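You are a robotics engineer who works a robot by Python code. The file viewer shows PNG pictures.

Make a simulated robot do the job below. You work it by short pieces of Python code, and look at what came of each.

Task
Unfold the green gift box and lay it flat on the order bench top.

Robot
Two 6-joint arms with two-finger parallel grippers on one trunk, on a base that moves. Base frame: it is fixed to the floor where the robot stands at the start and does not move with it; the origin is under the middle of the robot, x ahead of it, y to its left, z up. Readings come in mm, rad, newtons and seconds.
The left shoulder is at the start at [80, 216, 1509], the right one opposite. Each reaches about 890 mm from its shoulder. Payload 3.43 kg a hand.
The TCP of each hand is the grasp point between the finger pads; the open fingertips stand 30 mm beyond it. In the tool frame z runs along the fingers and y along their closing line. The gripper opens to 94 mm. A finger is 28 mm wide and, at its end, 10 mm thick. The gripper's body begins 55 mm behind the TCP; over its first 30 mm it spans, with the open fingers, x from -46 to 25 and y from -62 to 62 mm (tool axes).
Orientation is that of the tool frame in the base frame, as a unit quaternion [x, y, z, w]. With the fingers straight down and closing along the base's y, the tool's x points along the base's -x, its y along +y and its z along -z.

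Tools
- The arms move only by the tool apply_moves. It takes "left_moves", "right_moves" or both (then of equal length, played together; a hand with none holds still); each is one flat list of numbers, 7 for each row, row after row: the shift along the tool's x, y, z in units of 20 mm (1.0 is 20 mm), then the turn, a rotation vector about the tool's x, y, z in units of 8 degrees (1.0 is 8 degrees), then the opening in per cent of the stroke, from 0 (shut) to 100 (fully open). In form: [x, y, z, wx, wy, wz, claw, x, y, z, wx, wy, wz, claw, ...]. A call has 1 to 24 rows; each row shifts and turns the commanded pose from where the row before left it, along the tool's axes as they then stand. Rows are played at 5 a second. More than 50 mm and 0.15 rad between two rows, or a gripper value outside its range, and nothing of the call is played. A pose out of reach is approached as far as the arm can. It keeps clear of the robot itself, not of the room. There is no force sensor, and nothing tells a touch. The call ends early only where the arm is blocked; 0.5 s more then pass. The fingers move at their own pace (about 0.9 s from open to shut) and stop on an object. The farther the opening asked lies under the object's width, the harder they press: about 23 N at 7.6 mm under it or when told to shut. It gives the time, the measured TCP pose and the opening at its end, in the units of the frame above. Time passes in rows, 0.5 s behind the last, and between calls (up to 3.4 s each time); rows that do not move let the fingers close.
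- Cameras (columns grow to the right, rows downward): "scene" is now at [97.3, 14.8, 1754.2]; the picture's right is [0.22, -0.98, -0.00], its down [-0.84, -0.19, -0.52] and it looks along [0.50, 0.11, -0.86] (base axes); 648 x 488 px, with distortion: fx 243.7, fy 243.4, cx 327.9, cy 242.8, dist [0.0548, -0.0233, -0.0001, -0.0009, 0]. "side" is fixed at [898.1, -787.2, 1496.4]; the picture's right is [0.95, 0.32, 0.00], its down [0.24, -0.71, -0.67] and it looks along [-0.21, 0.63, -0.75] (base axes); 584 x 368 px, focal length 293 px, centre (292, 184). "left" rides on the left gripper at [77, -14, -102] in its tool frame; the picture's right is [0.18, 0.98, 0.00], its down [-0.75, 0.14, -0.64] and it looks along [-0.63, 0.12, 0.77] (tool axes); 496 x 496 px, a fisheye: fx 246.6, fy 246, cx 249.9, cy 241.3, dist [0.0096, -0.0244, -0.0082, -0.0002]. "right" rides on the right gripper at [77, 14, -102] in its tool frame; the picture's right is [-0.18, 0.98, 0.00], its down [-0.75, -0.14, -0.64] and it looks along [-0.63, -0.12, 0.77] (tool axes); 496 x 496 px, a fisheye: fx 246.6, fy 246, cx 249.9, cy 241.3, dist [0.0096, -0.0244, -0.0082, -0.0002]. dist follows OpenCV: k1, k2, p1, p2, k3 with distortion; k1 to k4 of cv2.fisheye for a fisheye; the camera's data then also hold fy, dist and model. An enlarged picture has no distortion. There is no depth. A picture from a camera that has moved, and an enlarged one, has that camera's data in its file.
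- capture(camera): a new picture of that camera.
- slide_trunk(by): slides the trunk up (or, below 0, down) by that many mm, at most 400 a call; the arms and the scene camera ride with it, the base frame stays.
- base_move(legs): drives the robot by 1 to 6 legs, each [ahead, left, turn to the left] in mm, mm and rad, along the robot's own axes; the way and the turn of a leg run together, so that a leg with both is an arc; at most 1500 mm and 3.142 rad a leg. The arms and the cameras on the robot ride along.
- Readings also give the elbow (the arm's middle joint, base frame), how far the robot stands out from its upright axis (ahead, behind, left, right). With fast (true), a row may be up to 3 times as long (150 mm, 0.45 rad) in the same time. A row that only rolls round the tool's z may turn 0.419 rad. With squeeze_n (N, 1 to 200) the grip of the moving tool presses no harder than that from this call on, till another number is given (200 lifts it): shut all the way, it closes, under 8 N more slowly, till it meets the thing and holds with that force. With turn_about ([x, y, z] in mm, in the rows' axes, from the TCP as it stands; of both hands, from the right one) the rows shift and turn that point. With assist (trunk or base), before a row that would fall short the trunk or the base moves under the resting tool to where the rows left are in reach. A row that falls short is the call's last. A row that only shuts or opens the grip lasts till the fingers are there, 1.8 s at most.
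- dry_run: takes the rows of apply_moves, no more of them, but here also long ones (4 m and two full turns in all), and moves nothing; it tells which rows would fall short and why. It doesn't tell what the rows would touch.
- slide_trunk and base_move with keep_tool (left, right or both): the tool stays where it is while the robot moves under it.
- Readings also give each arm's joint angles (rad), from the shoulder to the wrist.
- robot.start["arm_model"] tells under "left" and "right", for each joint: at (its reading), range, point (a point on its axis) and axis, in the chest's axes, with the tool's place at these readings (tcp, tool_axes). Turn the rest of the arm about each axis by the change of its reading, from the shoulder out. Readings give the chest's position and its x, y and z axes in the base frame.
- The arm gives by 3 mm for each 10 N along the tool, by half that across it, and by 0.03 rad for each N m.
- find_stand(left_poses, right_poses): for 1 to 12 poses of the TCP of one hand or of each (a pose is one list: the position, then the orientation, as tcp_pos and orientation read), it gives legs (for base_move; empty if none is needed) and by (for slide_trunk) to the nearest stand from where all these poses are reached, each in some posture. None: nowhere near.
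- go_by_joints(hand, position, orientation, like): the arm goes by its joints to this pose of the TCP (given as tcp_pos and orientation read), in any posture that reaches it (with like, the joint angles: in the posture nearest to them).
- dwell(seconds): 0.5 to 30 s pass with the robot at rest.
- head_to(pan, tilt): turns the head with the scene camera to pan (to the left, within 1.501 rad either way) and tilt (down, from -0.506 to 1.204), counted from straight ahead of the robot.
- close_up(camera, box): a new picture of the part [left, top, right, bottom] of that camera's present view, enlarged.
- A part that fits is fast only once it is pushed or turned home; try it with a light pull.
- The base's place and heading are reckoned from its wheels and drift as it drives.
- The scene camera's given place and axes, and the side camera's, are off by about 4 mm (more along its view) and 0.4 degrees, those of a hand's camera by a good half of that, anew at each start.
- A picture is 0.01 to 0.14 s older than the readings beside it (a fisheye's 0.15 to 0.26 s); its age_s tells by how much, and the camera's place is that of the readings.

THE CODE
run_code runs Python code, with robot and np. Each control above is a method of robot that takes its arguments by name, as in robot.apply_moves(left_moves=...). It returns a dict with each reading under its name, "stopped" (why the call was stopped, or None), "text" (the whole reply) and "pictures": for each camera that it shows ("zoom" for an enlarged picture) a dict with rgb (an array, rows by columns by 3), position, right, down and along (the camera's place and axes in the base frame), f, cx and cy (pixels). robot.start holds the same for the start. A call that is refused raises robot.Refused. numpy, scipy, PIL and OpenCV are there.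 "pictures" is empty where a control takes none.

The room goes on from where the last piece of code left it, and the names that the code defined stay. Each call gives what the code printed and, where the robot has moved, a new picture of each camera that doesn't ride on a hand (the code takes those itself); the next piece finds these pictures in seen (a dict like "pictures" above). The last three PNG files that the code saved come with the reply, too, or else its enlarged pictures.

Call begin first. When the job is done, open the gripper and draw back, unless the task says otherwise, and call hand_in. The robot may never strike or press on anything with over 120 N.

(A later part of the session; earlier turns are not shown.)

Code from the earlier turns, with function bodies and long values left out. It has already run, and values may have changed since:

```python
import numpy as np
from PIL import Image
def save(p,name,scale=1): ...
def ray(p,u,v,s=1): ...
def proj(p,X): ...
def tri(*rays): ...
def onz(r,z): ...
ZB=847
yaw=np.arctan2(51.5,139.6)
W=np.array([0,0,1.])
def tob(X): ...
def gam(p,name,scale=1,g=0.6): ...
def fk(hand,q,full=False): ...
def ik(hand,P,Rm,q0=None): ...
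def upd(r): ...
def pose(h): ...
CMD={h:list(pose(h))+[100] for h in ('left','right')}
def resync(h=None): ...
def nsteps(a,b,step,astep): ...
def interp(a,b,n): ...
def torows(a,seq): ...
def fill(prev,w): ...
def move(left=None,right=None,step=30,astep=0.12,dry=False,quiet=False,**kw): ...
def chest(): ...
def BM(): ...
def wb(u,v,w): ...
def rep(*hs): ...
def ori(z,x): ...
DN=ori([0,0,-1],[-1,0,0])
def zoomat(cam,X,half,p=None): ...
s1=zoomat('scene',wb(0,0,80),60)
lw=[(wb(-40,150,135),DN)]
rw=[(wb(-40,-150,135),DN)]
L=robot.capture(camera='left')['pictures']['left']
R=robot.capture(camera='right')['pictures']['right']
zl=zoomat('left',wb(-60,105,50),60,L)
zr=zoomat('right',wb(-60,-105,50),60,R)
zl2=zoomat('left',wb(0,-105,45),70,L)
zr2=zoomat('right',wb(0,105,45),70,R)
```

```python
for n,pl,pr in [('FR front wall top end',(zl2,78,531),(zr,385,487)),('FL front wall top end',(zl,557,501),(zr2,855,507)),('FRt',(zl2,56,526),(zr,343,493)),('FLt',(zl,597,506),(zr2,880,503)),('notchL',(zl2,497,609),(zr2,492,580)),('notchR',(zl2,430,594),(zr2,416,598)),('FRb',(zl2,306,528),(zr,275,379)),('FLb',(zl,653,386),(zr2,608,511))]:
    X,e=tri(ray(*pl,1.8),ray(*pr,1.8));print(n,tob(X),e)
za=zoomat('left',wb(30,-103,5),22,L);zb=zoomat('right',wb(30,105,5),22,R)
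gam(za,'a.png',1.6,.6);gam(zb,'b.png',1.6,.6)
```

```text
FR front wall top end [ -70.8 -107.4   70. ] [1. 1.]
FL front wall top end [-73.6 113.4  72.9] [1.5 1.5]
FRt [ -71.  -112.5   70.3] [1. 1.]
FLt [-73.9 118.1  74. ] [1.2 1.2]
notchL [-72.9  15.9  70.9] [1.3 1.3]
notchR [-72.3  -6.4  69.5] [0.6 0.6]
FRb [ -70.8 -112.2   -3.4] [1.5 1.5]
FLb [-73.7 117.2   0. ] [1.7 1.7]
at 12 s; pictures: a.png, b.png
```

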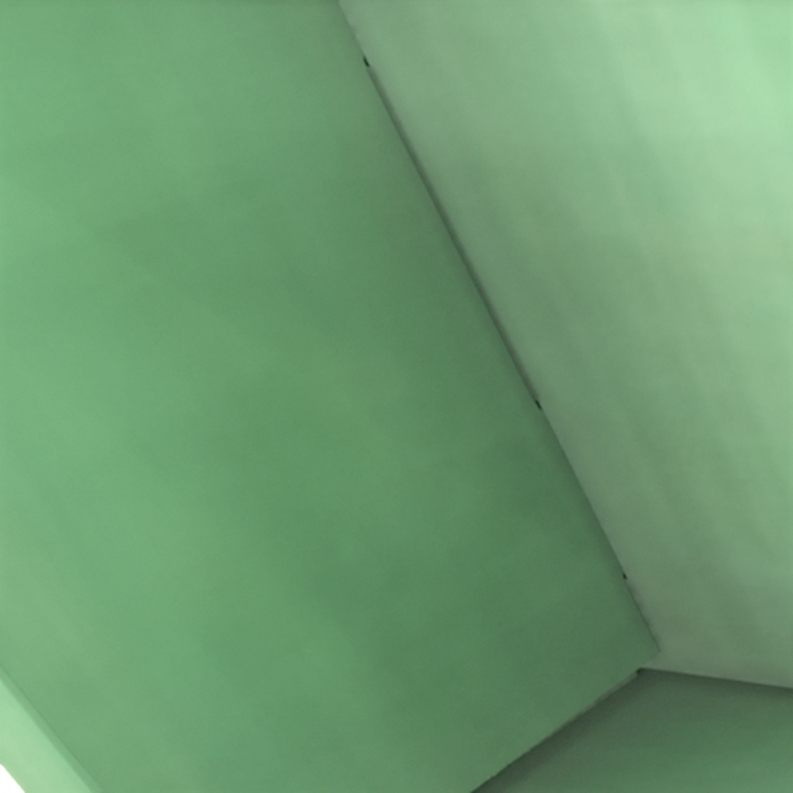

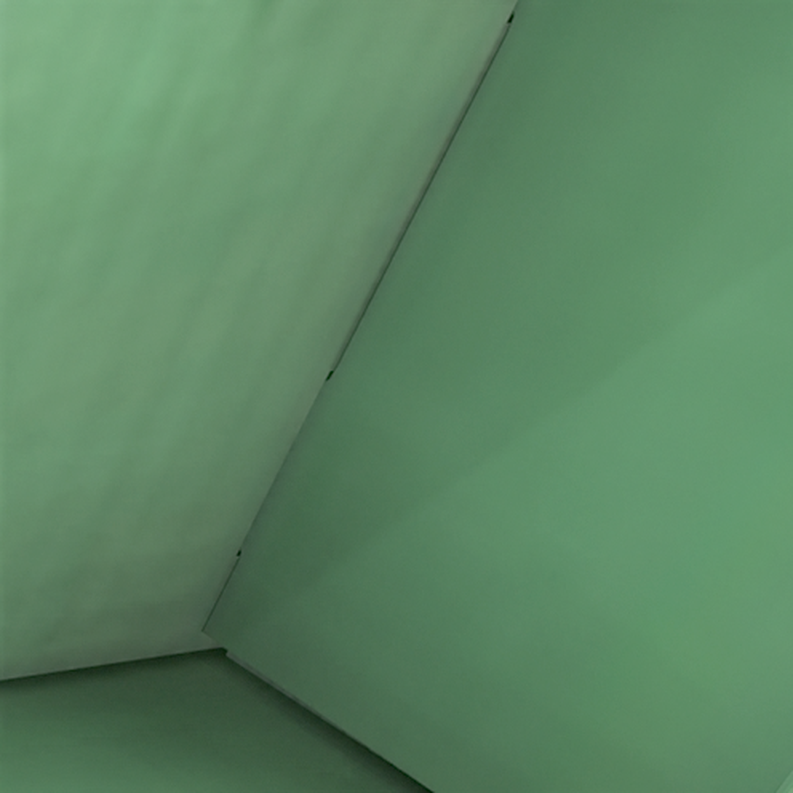

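```python
move(left=[(wb(-40,210,135),DN,0),(wb(-40,210,45),DN,0)],right=[(wb(-40,-210,135),DN,0),(wb(-40,-210,45),DN,0)],squeeze_n=20)
done={'left':False,'right':False}
for w in (40,36,33,30,28,26,24,22,20,18):
    a_={h:[(wb(-40,s*210,w),DN,0)] for h,s in (('left',1),('right',-1)) if not done[h]}
    if not a_:break
    move(**a_,quiet=True)
    for h in a_:
        e=pose(h)[0]-CMD[h][0];print(w,h,tob(pose(h)[0]),(BM().T@e).round(1))
        if e[2]>2.5:done[h]=True
move(left=[(wb(-40,210,60),DN,0)],right=[(wb(-40,-210,60),DN,0)])
```

```text
left at [-40.6 212.   44.1] err [-0.6  2.  -0.9] rot [0.1 0.5 0.1] w 45.9 q [-0.04  0.13  0.    1.38  0.   -1.52  0.04]
right at [ -39.4 -210.    44.9] err [ 0.6 -0.  -0.1] rot [ 0.1  0.5 -0.3] w 46.3 q [ 0.01  0.13  0.    1.38  0.   -1.52 -0.01]
40 left [-40.2 211.7  38.9] [-0.2  1.7 -1.1]
40 right [ -39.1 -211.    39.2] [ 0.9 -1.  -0.8]
36 left [-42.7 211.8  35. ] [-2.7  1.8 -1. ]
36 right [ -41.2 -210.5   36.3] [-1.2 -0.5  0.3]
33 left [-41.3 210.3  32.9] [-1.3  0.3 -0.1]
33 right [ -40.7 -210.4   32.7] [-0.7 -0.4 -0.3]
30 left [-40.8 210.2  28. ] [-0.8  0.2 -2. ]
30 right [ -39.7 -210.4   29.4] [ 0.3 -0.4 -0.6]
28 left [-41.  212.1  27.8] [-1.   2.1 -0.2]
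28 right [ -39.4 -210.    28.5] [ 0.6 -0.   0.5]
26 left [-41.5 211.3  25.7] [-1.5  1.3 -0.3]
26 right [ -39.  -209.8   26.7] [1.  0.2 0.7]
24 left [-42.2 212.7  23.7] [-2.2  2.7 -0.3]
24 right [ -39.2 -209.5   23.8] [ 0.8  0.5 -0.2]
22 left [-42.4 212.6  23.7] [-2.4  2.6  1.7]
22 right [ -41.2 -210.2   22.2] [-1.2 -0.2  0.2]
20 left [-42.5 212.7  23.6] [-2.5  2.7  3.6]
20 right [ -41.3 -210.2   22.1] [-1.3 -0.2  2.1]
18 right [ -41.3 -210.2   22.1] [-1.3 -0.2  4.1]
left at [-41.1 211.6  58.9] err [-1.1  1.6 -1.1] rot [0.2 0.3 0. ] w 0.0 q [-0.04  0.12  0.    1.44  0.   -1.56  0.04]
right at [ -40.9 -209.7   59.6] err [-0.9  0.3 -0.4] rot [ 0.2  0.3 -0.3] w 0.1 q [ 0.01  0.12  0.    1.44  0.   -1.57 -0.01]
at 21 s; pictures: scene, side
```

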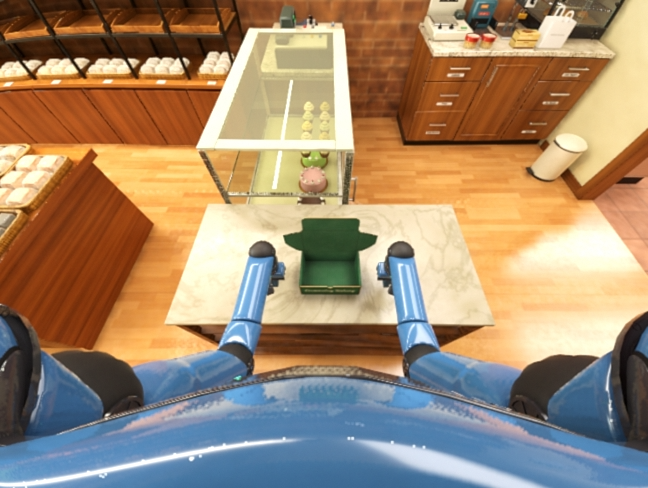

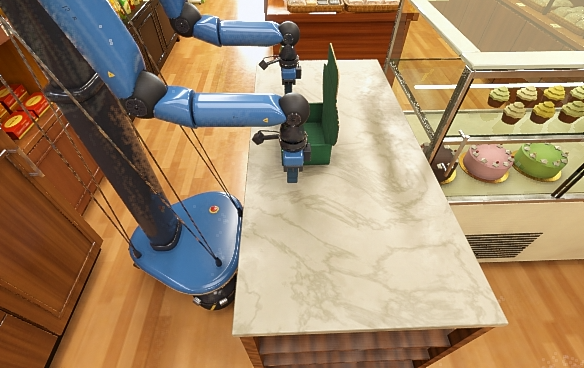

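```python
C0=wb(2.1,2.8,0);ZB=840;C0[2]=ZB;yaw+=np.radians(0.6)
U=np.array([np.cos(yaw),np.sin(yaw),0]);V=np.array([-np.sin(yaw),np.cos(yaw),0])
DN=ori([0,0,-1],[-1,0,0])
CMD['left'][0]=CMD['left'][0]+(-1.2*U+1.6*V-0.8*W);CMD['right'][0]=CMD['right'][0]+(0*U-0.2*V-0.2*W)
g=robot.close_up(camera='side',box=[245,80,345,190])['pictures']['zoom']
save(g,'a.png',2)
P,Rm=pose('right')
pts={'tcp':[0,0,0],'tip':[0,0,30],'-x46':[-46,0,-55],'-x70,-130':[-70,0,-130],'cam':[77,14,-102]}
for k,v in pts.items(): print(k,(proj(g,P+Rm@np.array(v))[0]*2).round())
zr=zoomat('right',pose('right')[0],80);save(zr,'b.png',1.5)
zz=zoomat('left',pose('right')[0]+60*W,45);save(zz,'c.png',1.5)
```

```text
tcp [574. 631.]
tip [573. 680.]
-x46 [691. 534.]
-x70,-130 [768. 385.]
cam [373. 422.]
Traceback (most recent call last):
  File "code13", line 11, in <module>
    zz=zoomat('left',pose('right')[0]+60*W,45);save(zz,'c.png',1.5)
  File "code8", line 11, in zoomat
    return robot.close_up(camera=cam,box=[int(round(x)) for x in bx])['pictures']['zoom']
           ~~~~~~~~~~~~~~^^^^^^^^^^^^^^^^^^^^^^^^^^^^^^^^^^^^^^^^^^^^
Refused: -1 is not a number from 0 to 496
at 21 s; pictures: a.png, b.png
```

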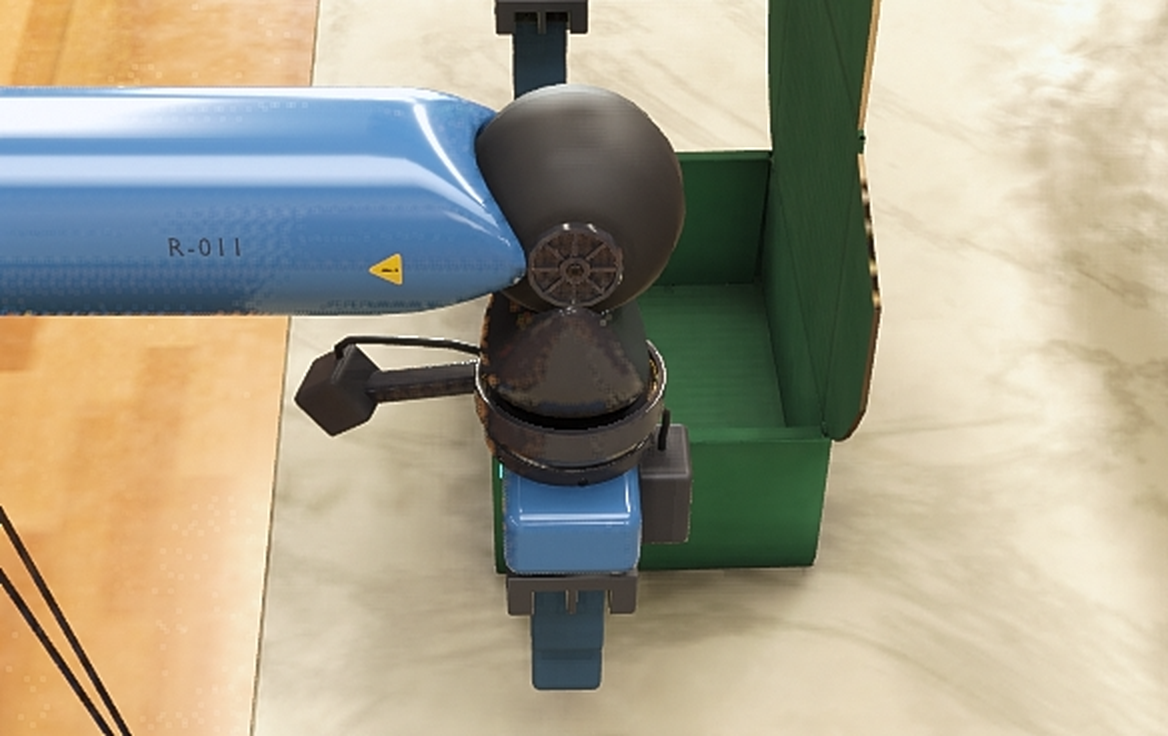

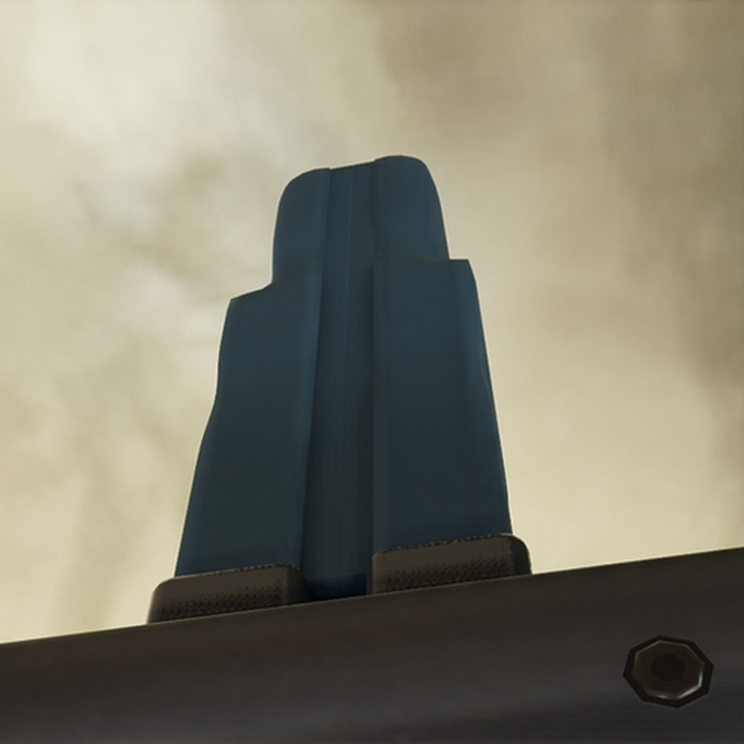

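```python
def zoomat(cam,X,half,p=None):
    p=p or robot.capture(camera=cam)['pictures'][cam]
    c=proj(p,X)[0];H,Wd=p['rgb'].shape[:2]
    hx=half;hy=half*H/Wd
    c[0]=np.clip(c[0],hx,Wd-hx);c[1]=np.clip(c[1],hy,H-hy)
    bx=[c[0]-hx,c[1]-hy,c[0]+hx,c[1]+hy]
    return robot.close_up(camera=cam,box=[int(round(x)) for x in bx])['pictures']['zoom']
def hands(name='c.png',g=0.75,s=1.4):
    global L,R
    L=robot.capture(camera='left')['pictures']['left']
    R=robot.capture(camera='right')['pictures']['right']
    gam({'rgb':np.hstack([R['rgb'][:340],L['rgb'][:340]])},name,s,g)
def pair(p1,p2,name,s=1.4,g=.7):
    gam({'rgb':np.hstack([p1['rgb'],p2['rgb']])},name,s,g)
move(left=[(wb(-40,210,130),DN,35),(wb(0,110,130),DN,35),(wb(0,110,98),DN,35)],right=[(wb(-40,-210,130),DN,35),(wb(0,-110,130),DN,35),(wb(0,-110,98),DN,35)])
hands()
zl=zoomat('left',wb(-20,110,70),70,L);zr=zoomat('right',wb(-20,-110,70),70,R)
pair(zr,zl,'a.png')
```

```text
left at [ -0.3 109.4  96.5] err [-0.3 -0.6 -1.5] rot [-0.   0.5  0. ] w 33.0 q [-0.25  0.27  0.    1.33  0.   -1.61  0.26]
right at [   1.7 -110.9   98.1] err [ 1.7 -0.9  0.1] rot [ 0.1  0.6 -0.3] w 33.2 q [-0.22  0.27  0.    1.33  0.   -1.61  0.22]
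at 23 s; pictures: scene, side, c.png, a.png
```

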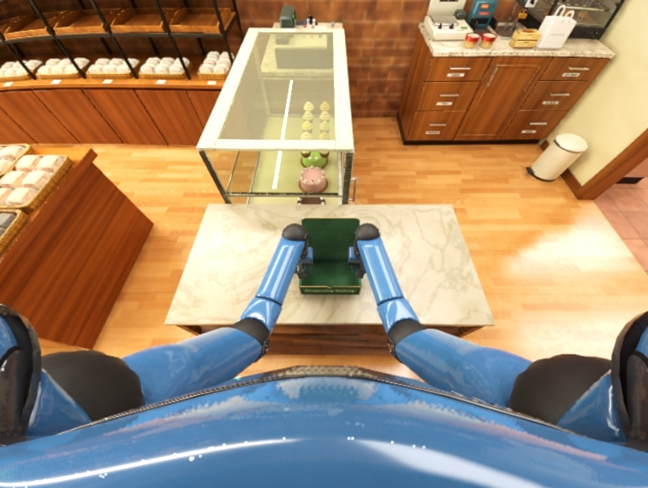

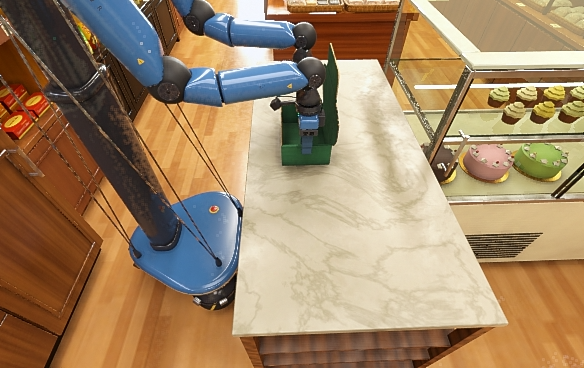

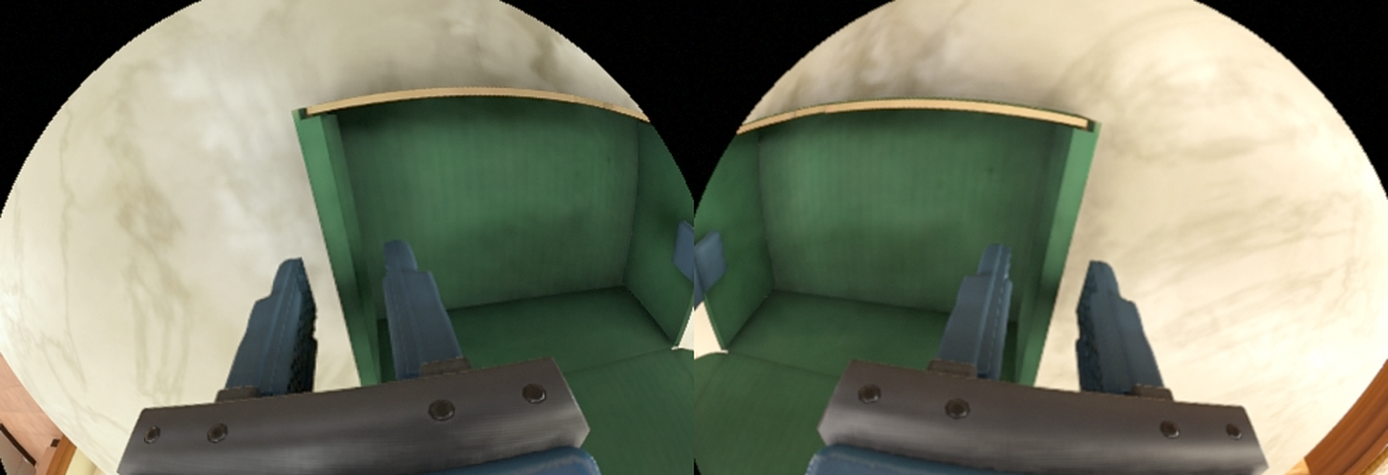

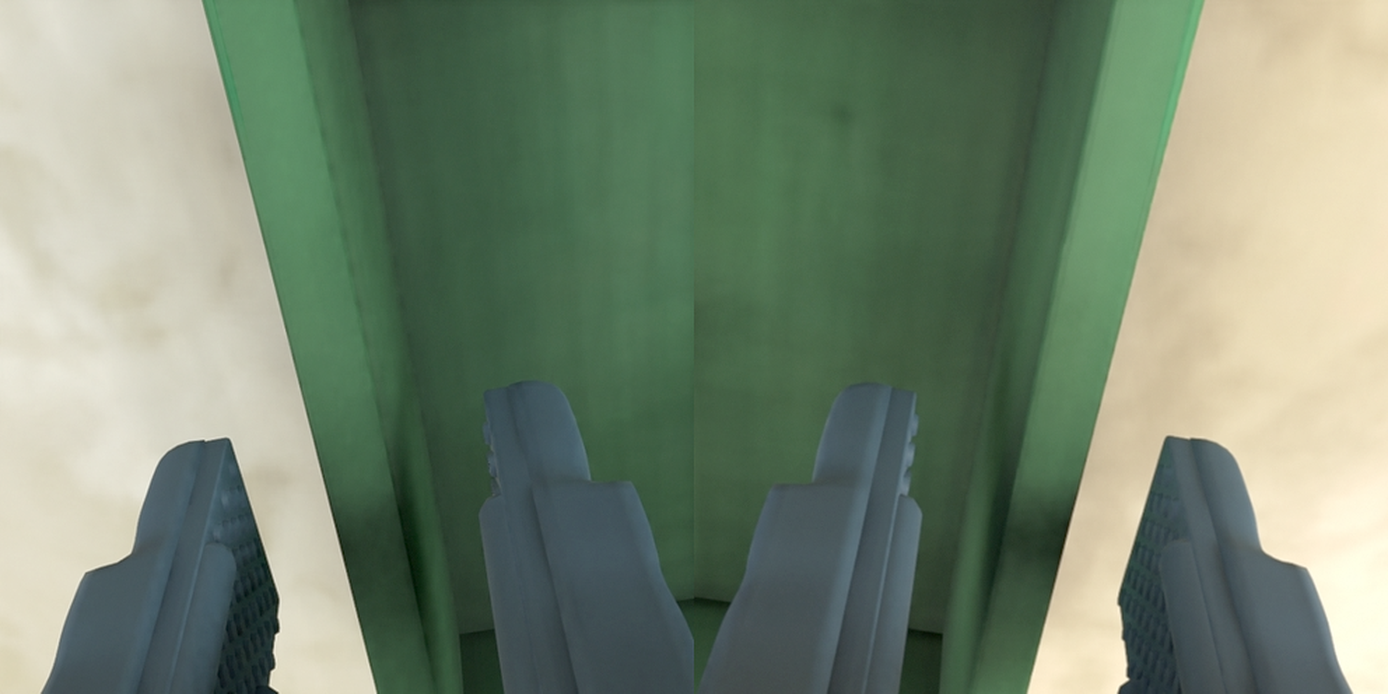

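```python
def both(u,v,w,Rl=None,Rr=None,o=None,**kw):
    return move(left=[(wb(u,v,w),Rl,o)],right=[(wb(u,-v,w),Rr,o)],**kw)
both(0,118,103)
for v in (121,124,127):
    both(0,v,103,step=2)
hands()
zl=zoomat('left',wb(-45,110,70),70,L);zr=zoomat('right',wb(-45,-110,70),70,R)
pair(zr,zl,'a.png')
```

```text
left at [ -0.8 118.5 103.8] err [-0.8  0.5  0.8] rot [-0.1  0.4 -0. ] w 33.0 q [-0.24  0.26  0.    1.36  0.   -1.63  0.24]
right at [   0.4 -118.1  103.1] err [ 0.4 -0.1  0.1] rot [ 0.1  0.5 -0.3] w 33.2 q [-0.2   0.26  0.    1.36  0.   -1.63  0.2 ]
left at [  1.  121.1 101.8] err [ 1.   0.1 -1.2] rot [-0.1  0.4 -0. ] w 33.0 q [-0.23  0.26  0.    1.36  0.   -1.63  0.24]
right at [   1.  -121.1  103.7] err [ 1.  -0.1  0.7] rot [ 0.1  0.5 -0.3] w 33.2 q [-0.2   0.26  0.    1.36  0.   -1.63  0.19]
left at [1.000e-01 1.227e+02 1.031e+02] err [ 0.1 -1.3  0.1] rot [-0.3  0.5 -0.1] w 34.0 q [-0.22  0.26  0.    1.36  0.   -1.63  0.23]
right at [   1.1 -121.5  102.4] err [ 1.1  2.5 -0.6] rot [ 0.3  0.4 -0.2] w 33.9 q [-0.19  0.26  0.    1.36  0.01 -1.63  0.18]
left at [  1.7 123.5 102.9] err [ 1.7 -3.5 -0.1] rot [-0.6  0.3 -0.1] w 35.3 q [-0.22  0.26  0.    1.36  0.01 -1.63  0.22]
right at [   1.6 -123.7  103. ] err [1.6 3.3 0. ] rot [ 0.8  0.4 -0.1] w 35.1 q [-0.18  0.26  0.    1.36  0.01 -1.63  0.18]
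at 26 s; pictures: scene, side, c.png, a.png
```

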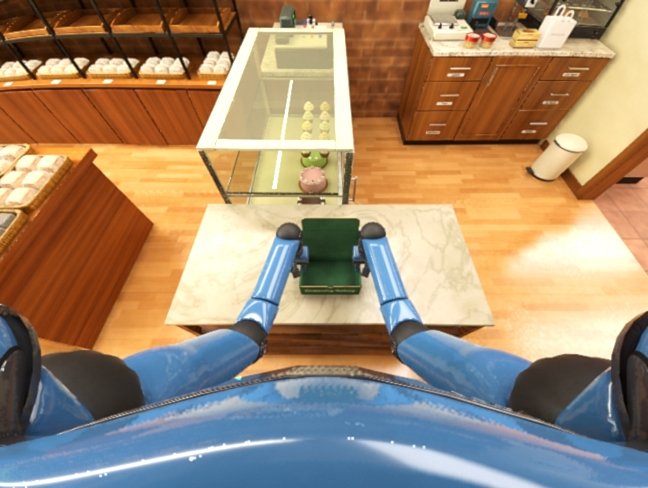

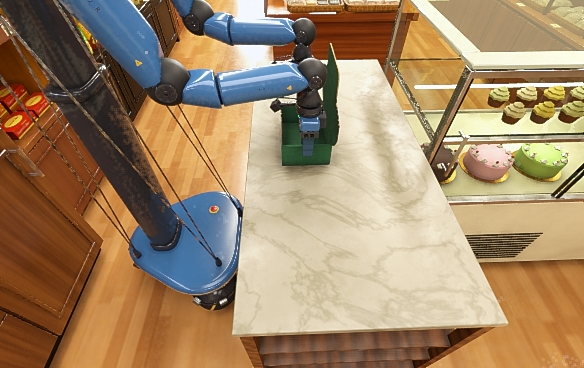

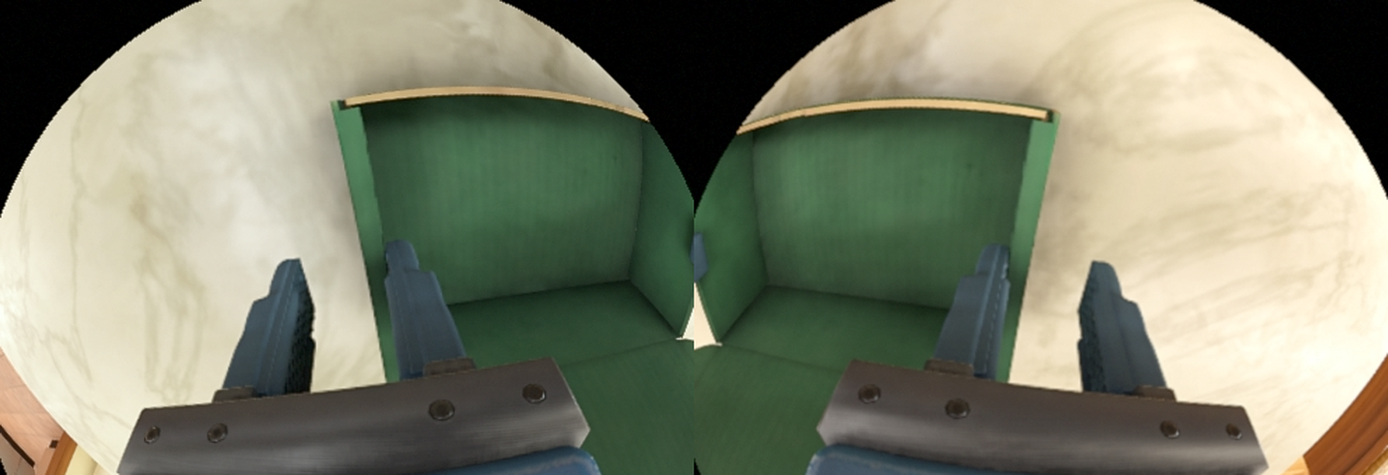

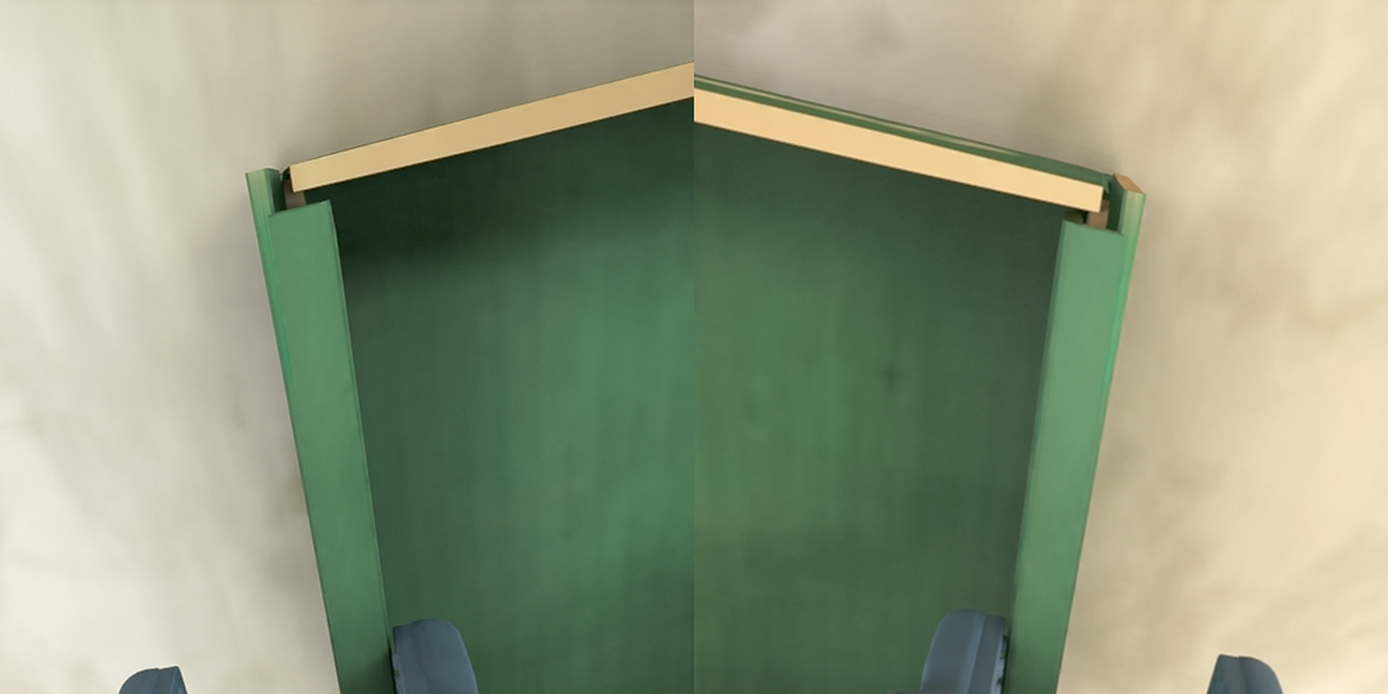

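```python
both(0,112,103);both(-10,112,135)
RL=ori([0,0,-1],[0,1,0]);RR=ori([0,0,-1],[0,-1,0])
lw=[(wb(-20,110,135),RL,0),(wb(-5,55,135),RL,0),(wb(-5,55,40),RL,0)]
rw=[(wb(-30,-110,135),DN,0),(wb(-50,-65,135),DN,0),(wb(-50,-65,97),DN,0)]
move(left=lw,right=rw,dry=True)
move(left=lw[:1],right=rw[:1])
hands()
s1=zoomat('scene',wb(0,0,80),60);save(s1,'a.png',1.5)
```

```text
left at [  0.3 112.6 102.3] err [ 0.3  0.6 -0.7] rot [-0.1  0.4  0. ] w 33.0 q [-0.25  0.27  0.    1.35  0.   -1.62  0.26]
right at [   1.5 -112.3  104.2] err [ 1.5 -0.3  1.2] rot [ 0.1  0.3 -0.5] w 33.1 q [-0.22  0.27  0.    1.35  0.   -1.63  0.21]
left at [ -9.6 111.3 134.5] err [ 0.4 -0.7 -0.5] rot [-0.1  0.4  0. ] w 33.0 q [-0.25  0.24  0.    1.49  0.   -1.74  0.26]
right at [ -10.  -111.8  136.3] err [-0.   0.2  1.3] rot [ 0.1  0.3 -0.5] w 33.1 q [-0.22  0.24  0.    1.5   0.   -1.74  0.22]
left 20 rows worst 0.0 qend [-0.37  0.35  0.    1.03  0.   -1.38 -1.19] maxjump 0.11
right 20 rows worst 0.0 qend [-0.35  0.16  0.    1.48  0.   -1.64  0.34] maxjump 0.06
left at [-20.8 109.2 133.5] err [-0.8 -0.8 -1.5] rot [0.1 0.3 0.1] w 0.0 q [-0.26  0.22  0.    1.52  0.   -1.74 -1.3 ]
right at [ -29.  -109.7  135.3] err [1.  0.3 0.3] rot [ 0.1  0.3 -0.5] w 0.2 q [-0.23  0.18  0.    1.57  0.   -1.76  0.23]
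at 31 s; pictures: scene, side, c.png, a.png
```

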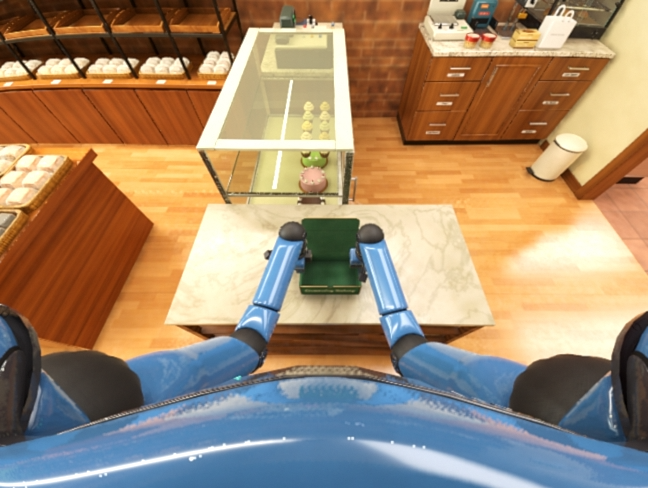

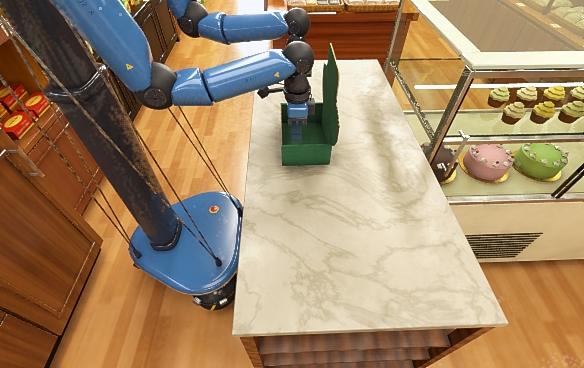

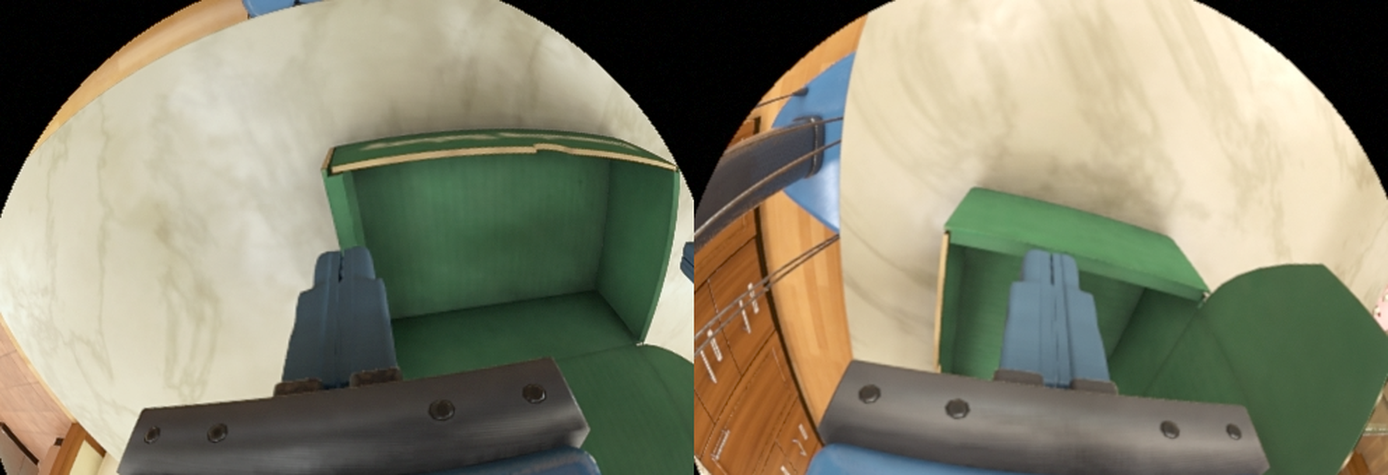

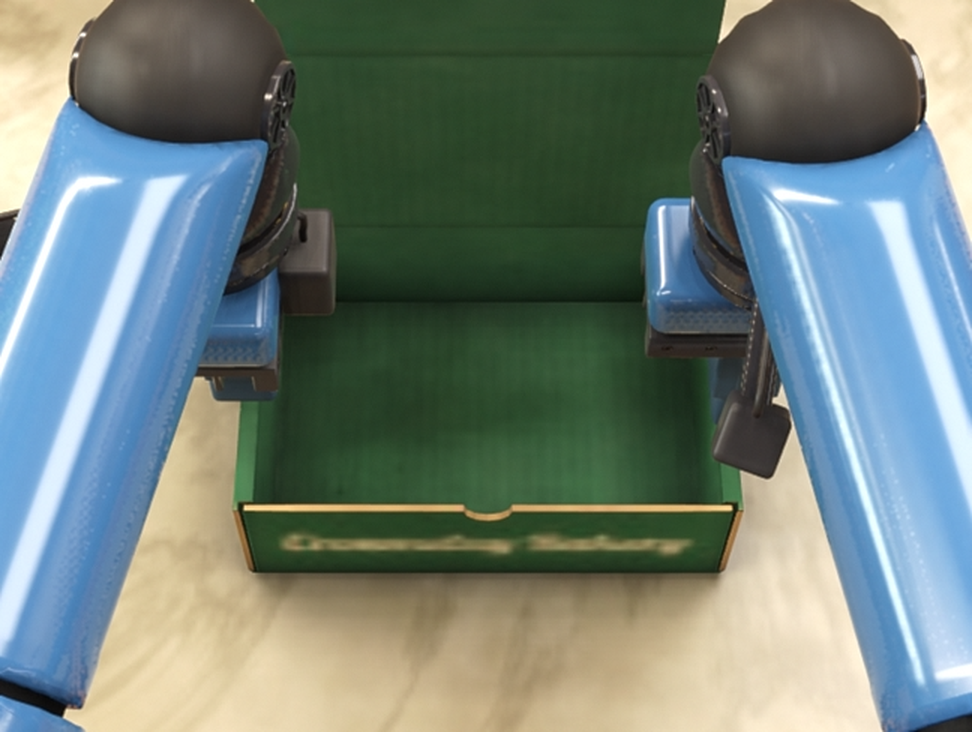

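```python
move(left=lw[1:],right=rw[1:],step=20)
move(left=[(wb(-5,55,32),None,0)],step=3)
move(left=[(wb(-5,55,28),None,0)],step=3)
move(right=[(wb(-56,-65,97),None,0)],step=3)
hands()
zr=zoomat('right',wb(-45,-100,70),60,R);zl=zoomat('right',wb(0,105,45),60,R)
pair(zr,zl,'a.png')
```

```text
left at [-4.6 54.8 40. ] err [ 0.4 -0.2  0. ] rot [0.1 0.3 0.3] w 0.0 q [-0.37  0.35  0.    1.03  0.   -1.39 -1.19]
right at [-49.  -66.5  97.6] err [ 1.  -1.5  0.6] rot [ 0.1  0.3 -0.5] w 0.2 q [-0.35  0.16  0.    1.48  0.   -1.65  0.35]
left at [-4.4 56.1 31.8] err [ 0.6  1.1 -0.2] rot [0.  0.2 0.3] w 0.0 q [-0.37  0.36  0.    0.99  0.   -1.36 -1.19]
left at [-4.6 56.  31.7] err [0.4 1.  3.7] rot [-0.1  0.1  0.3] w 0.0 q [-0.37  0.36  0.    0.98  0.   -1.35 -1.19]
right at [-56.7 -64.2  98.9] err [-0.7  0.8  1.9] rot [ 0.   0.2 -0.2] w 0.2 q [-0.35  0.15  0.    1.5   0.   -1.65  0.35]
at 36 s; pictures: scene, side, c.png, a.png
```

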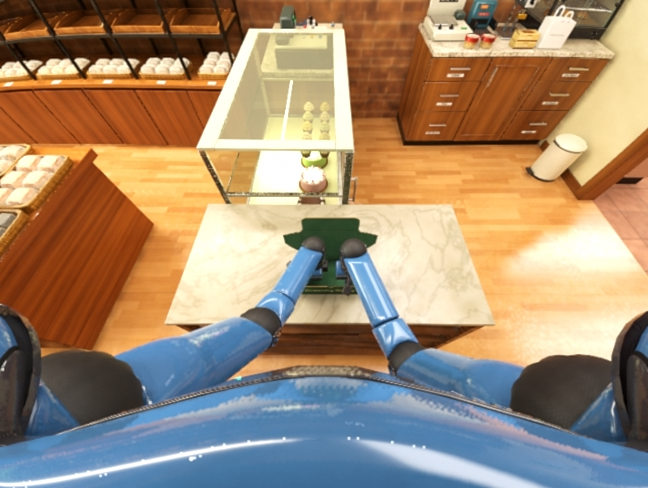

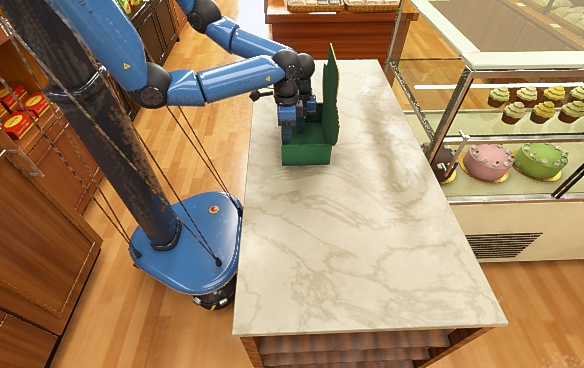

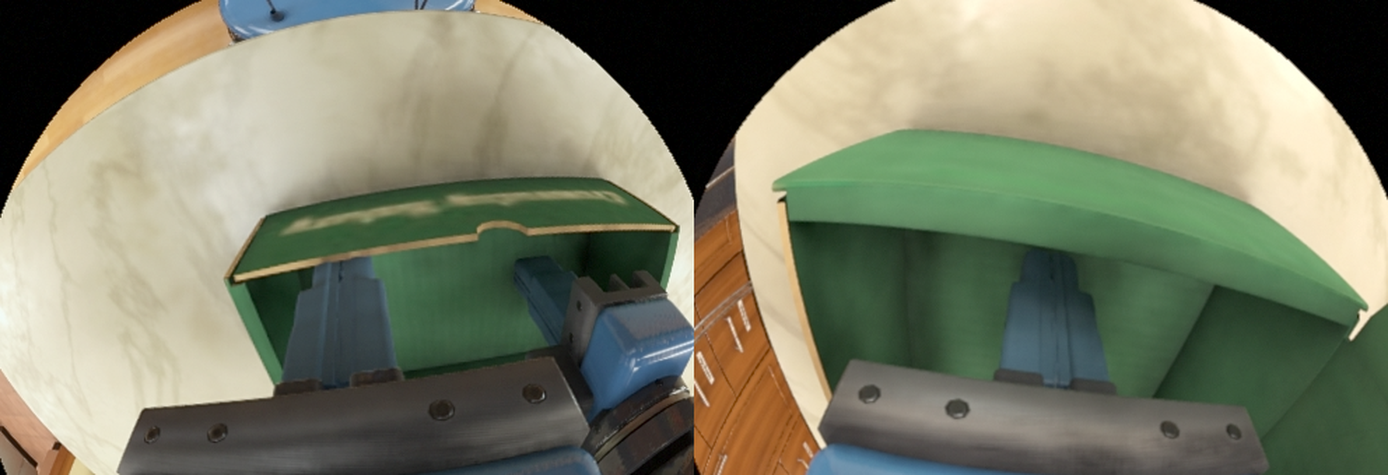

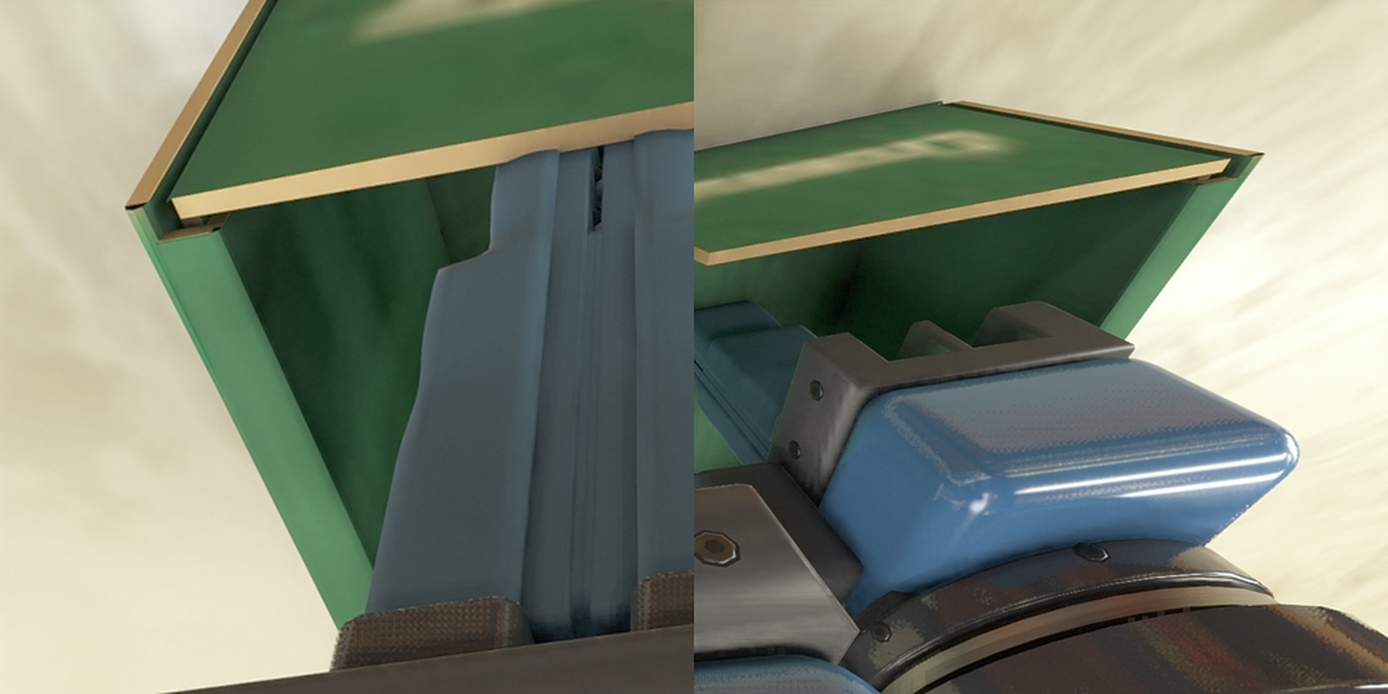

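```python
move(left=[(wb(-5,55,26.5),None,0)],step=3)
for u in (-59,-62,-65):
    move(right=[(wb(u,-65,96),None,0)],step=1.5)
    if (pose('right')[0]-CMD['right'][0])@U>4: break
rep('left')
hands()
zr=zoomat('right',wb(-45,-100,70),60,R);zl=zoomat('right',wb(0,105,45),60,R)
pair(zr,zl,'a.png')
```

```text
left at [-4.5 56.  31.7] err [0.5 1.  5.2] rot [0.  0.2 0.3] w 0.0 q [-0.37  0.37  0.    0.98  0.   -1.35 -1.19]
right at [-59.4 -65.5  97. ] err [-0.4 -0.5  1. ] rot [ 0.1  0.3 -0.2] w 0.2 q [-0.36  0.14  0.    1.51  0.   -1.65  0.35]
right at [-60.7 -66.1  97.9] err [ 1.3 -1.1  1.9] rot [ 0.   0.2 -0.2] w 0.2 q [-0.36  0.13  0.    1.52  0.   -1.65  0.35]
right at [-61.7 -65.8  98.7] err [ 3.3 -0.8  2.7] rot [ 0.1 -0.1 -0.3] w 0.2 q [-0.36  0.13  0.    1.52  0.   -1.65  0.36]
left at [-4.4 55.9 31.6] err [0.6 0.9 5.1] rot [-0.   0.4  0.1] w 0.0 q [-0.37  0.37  0.    0.98  0.   -1.36 -1.19]
at 39 s; pictures: scene, side, c.png, a.png
```

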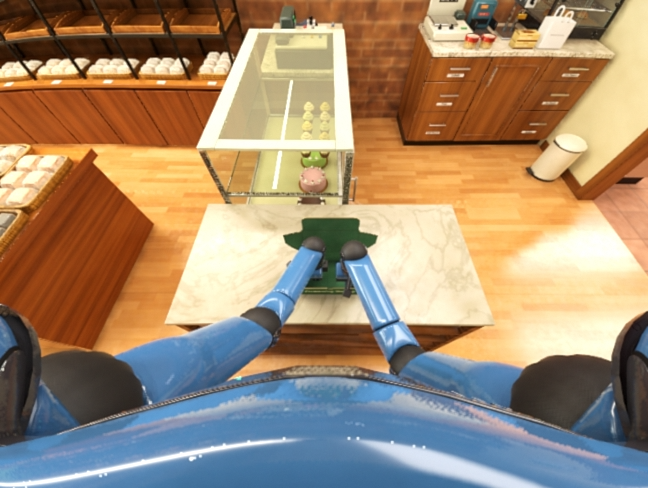

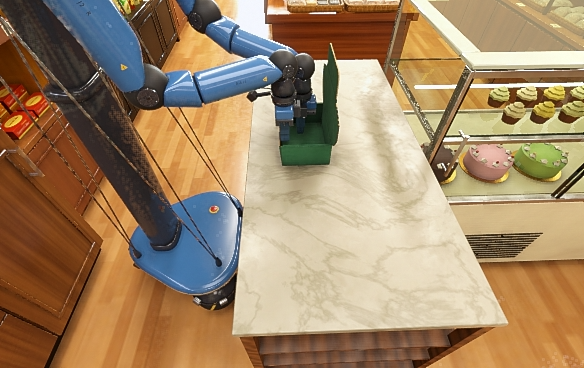

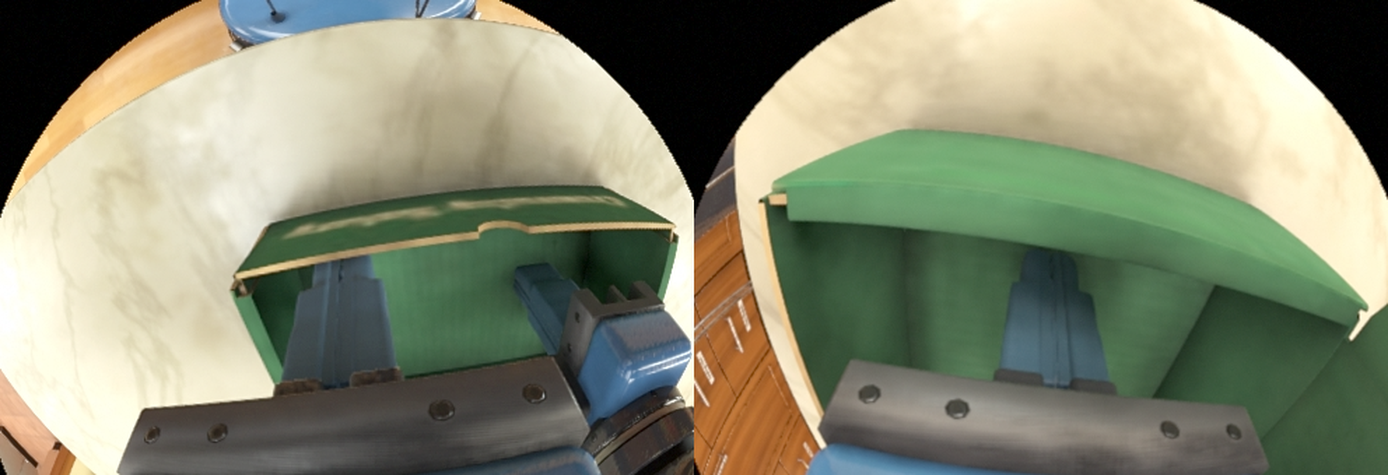

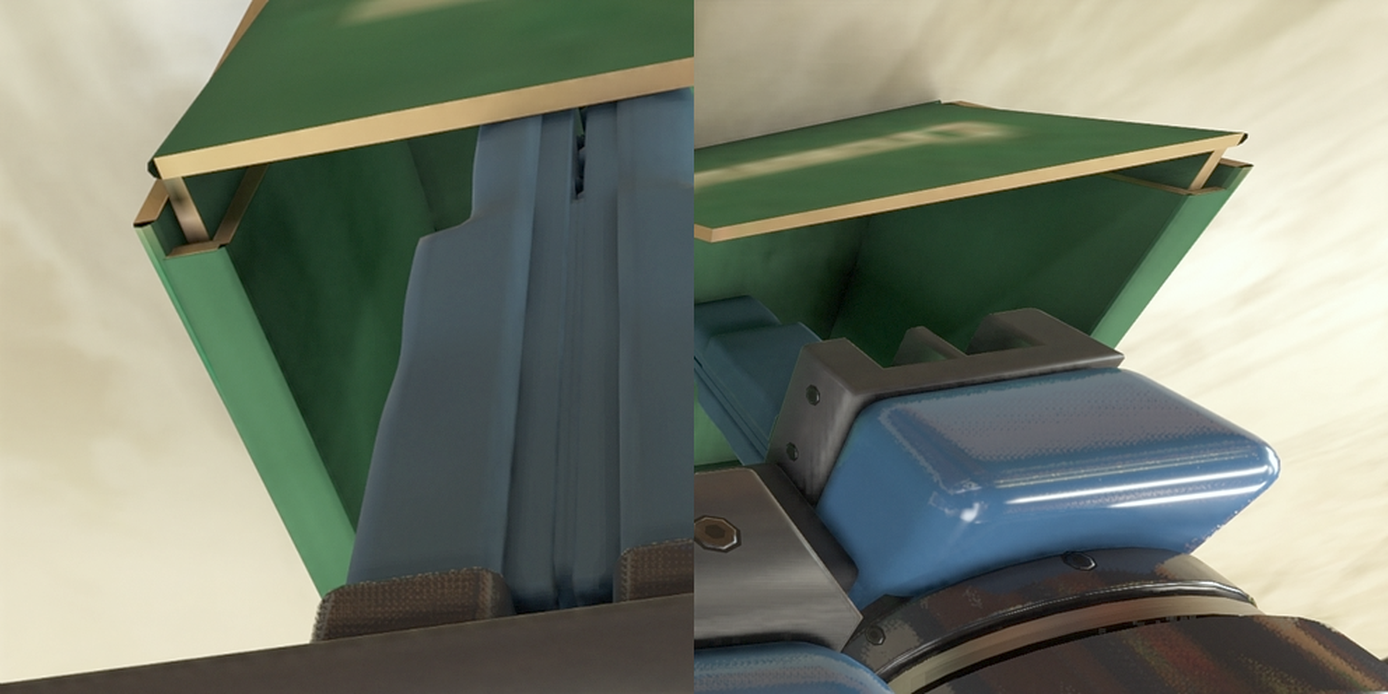

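```python
for u in (-67,-69):
    move(right=[(wb(u,-65,96),None,0)],step=1.5)
rep('left')
hands()
zr=zoomat('right',wb(-45,-100,70),60,R);zl=zoomat('left',wb(0,110,75),120,L)
pair(zr,zl,'a.png')
g=robot.close_up(camera='side',box=[265,110,345,172])['pictures']['zoom'];gam(g,'b.png',1.6,.7)
```

```text
right at [-63.9 -65.   98.7] err [3.1 0.  2.7] rot [ 0.2 -0.3 -0.3] w 0.2 q [-0.36  0.12  0.    1.53  0.   -1.65  0.36]
right at [-67.1 -65.9  99.4] err [ 1.9 -0.9  3.4] rot [ 0.2 -0.3 -0.3] w 0.2 q [-0.36  0.12  0.    1.54  0.   -1.66  0.36]
left at [-6.1 53.9 33.3] err [-1.1 -1.1  6.8] rot [-0.1  0.5  0. ] w 0.0 q [-0.37  0.37  0.    0.98  0.   -1.36 -1.19]
at 40 s; pictures: scene, side, c.png, a.png, b.png
```

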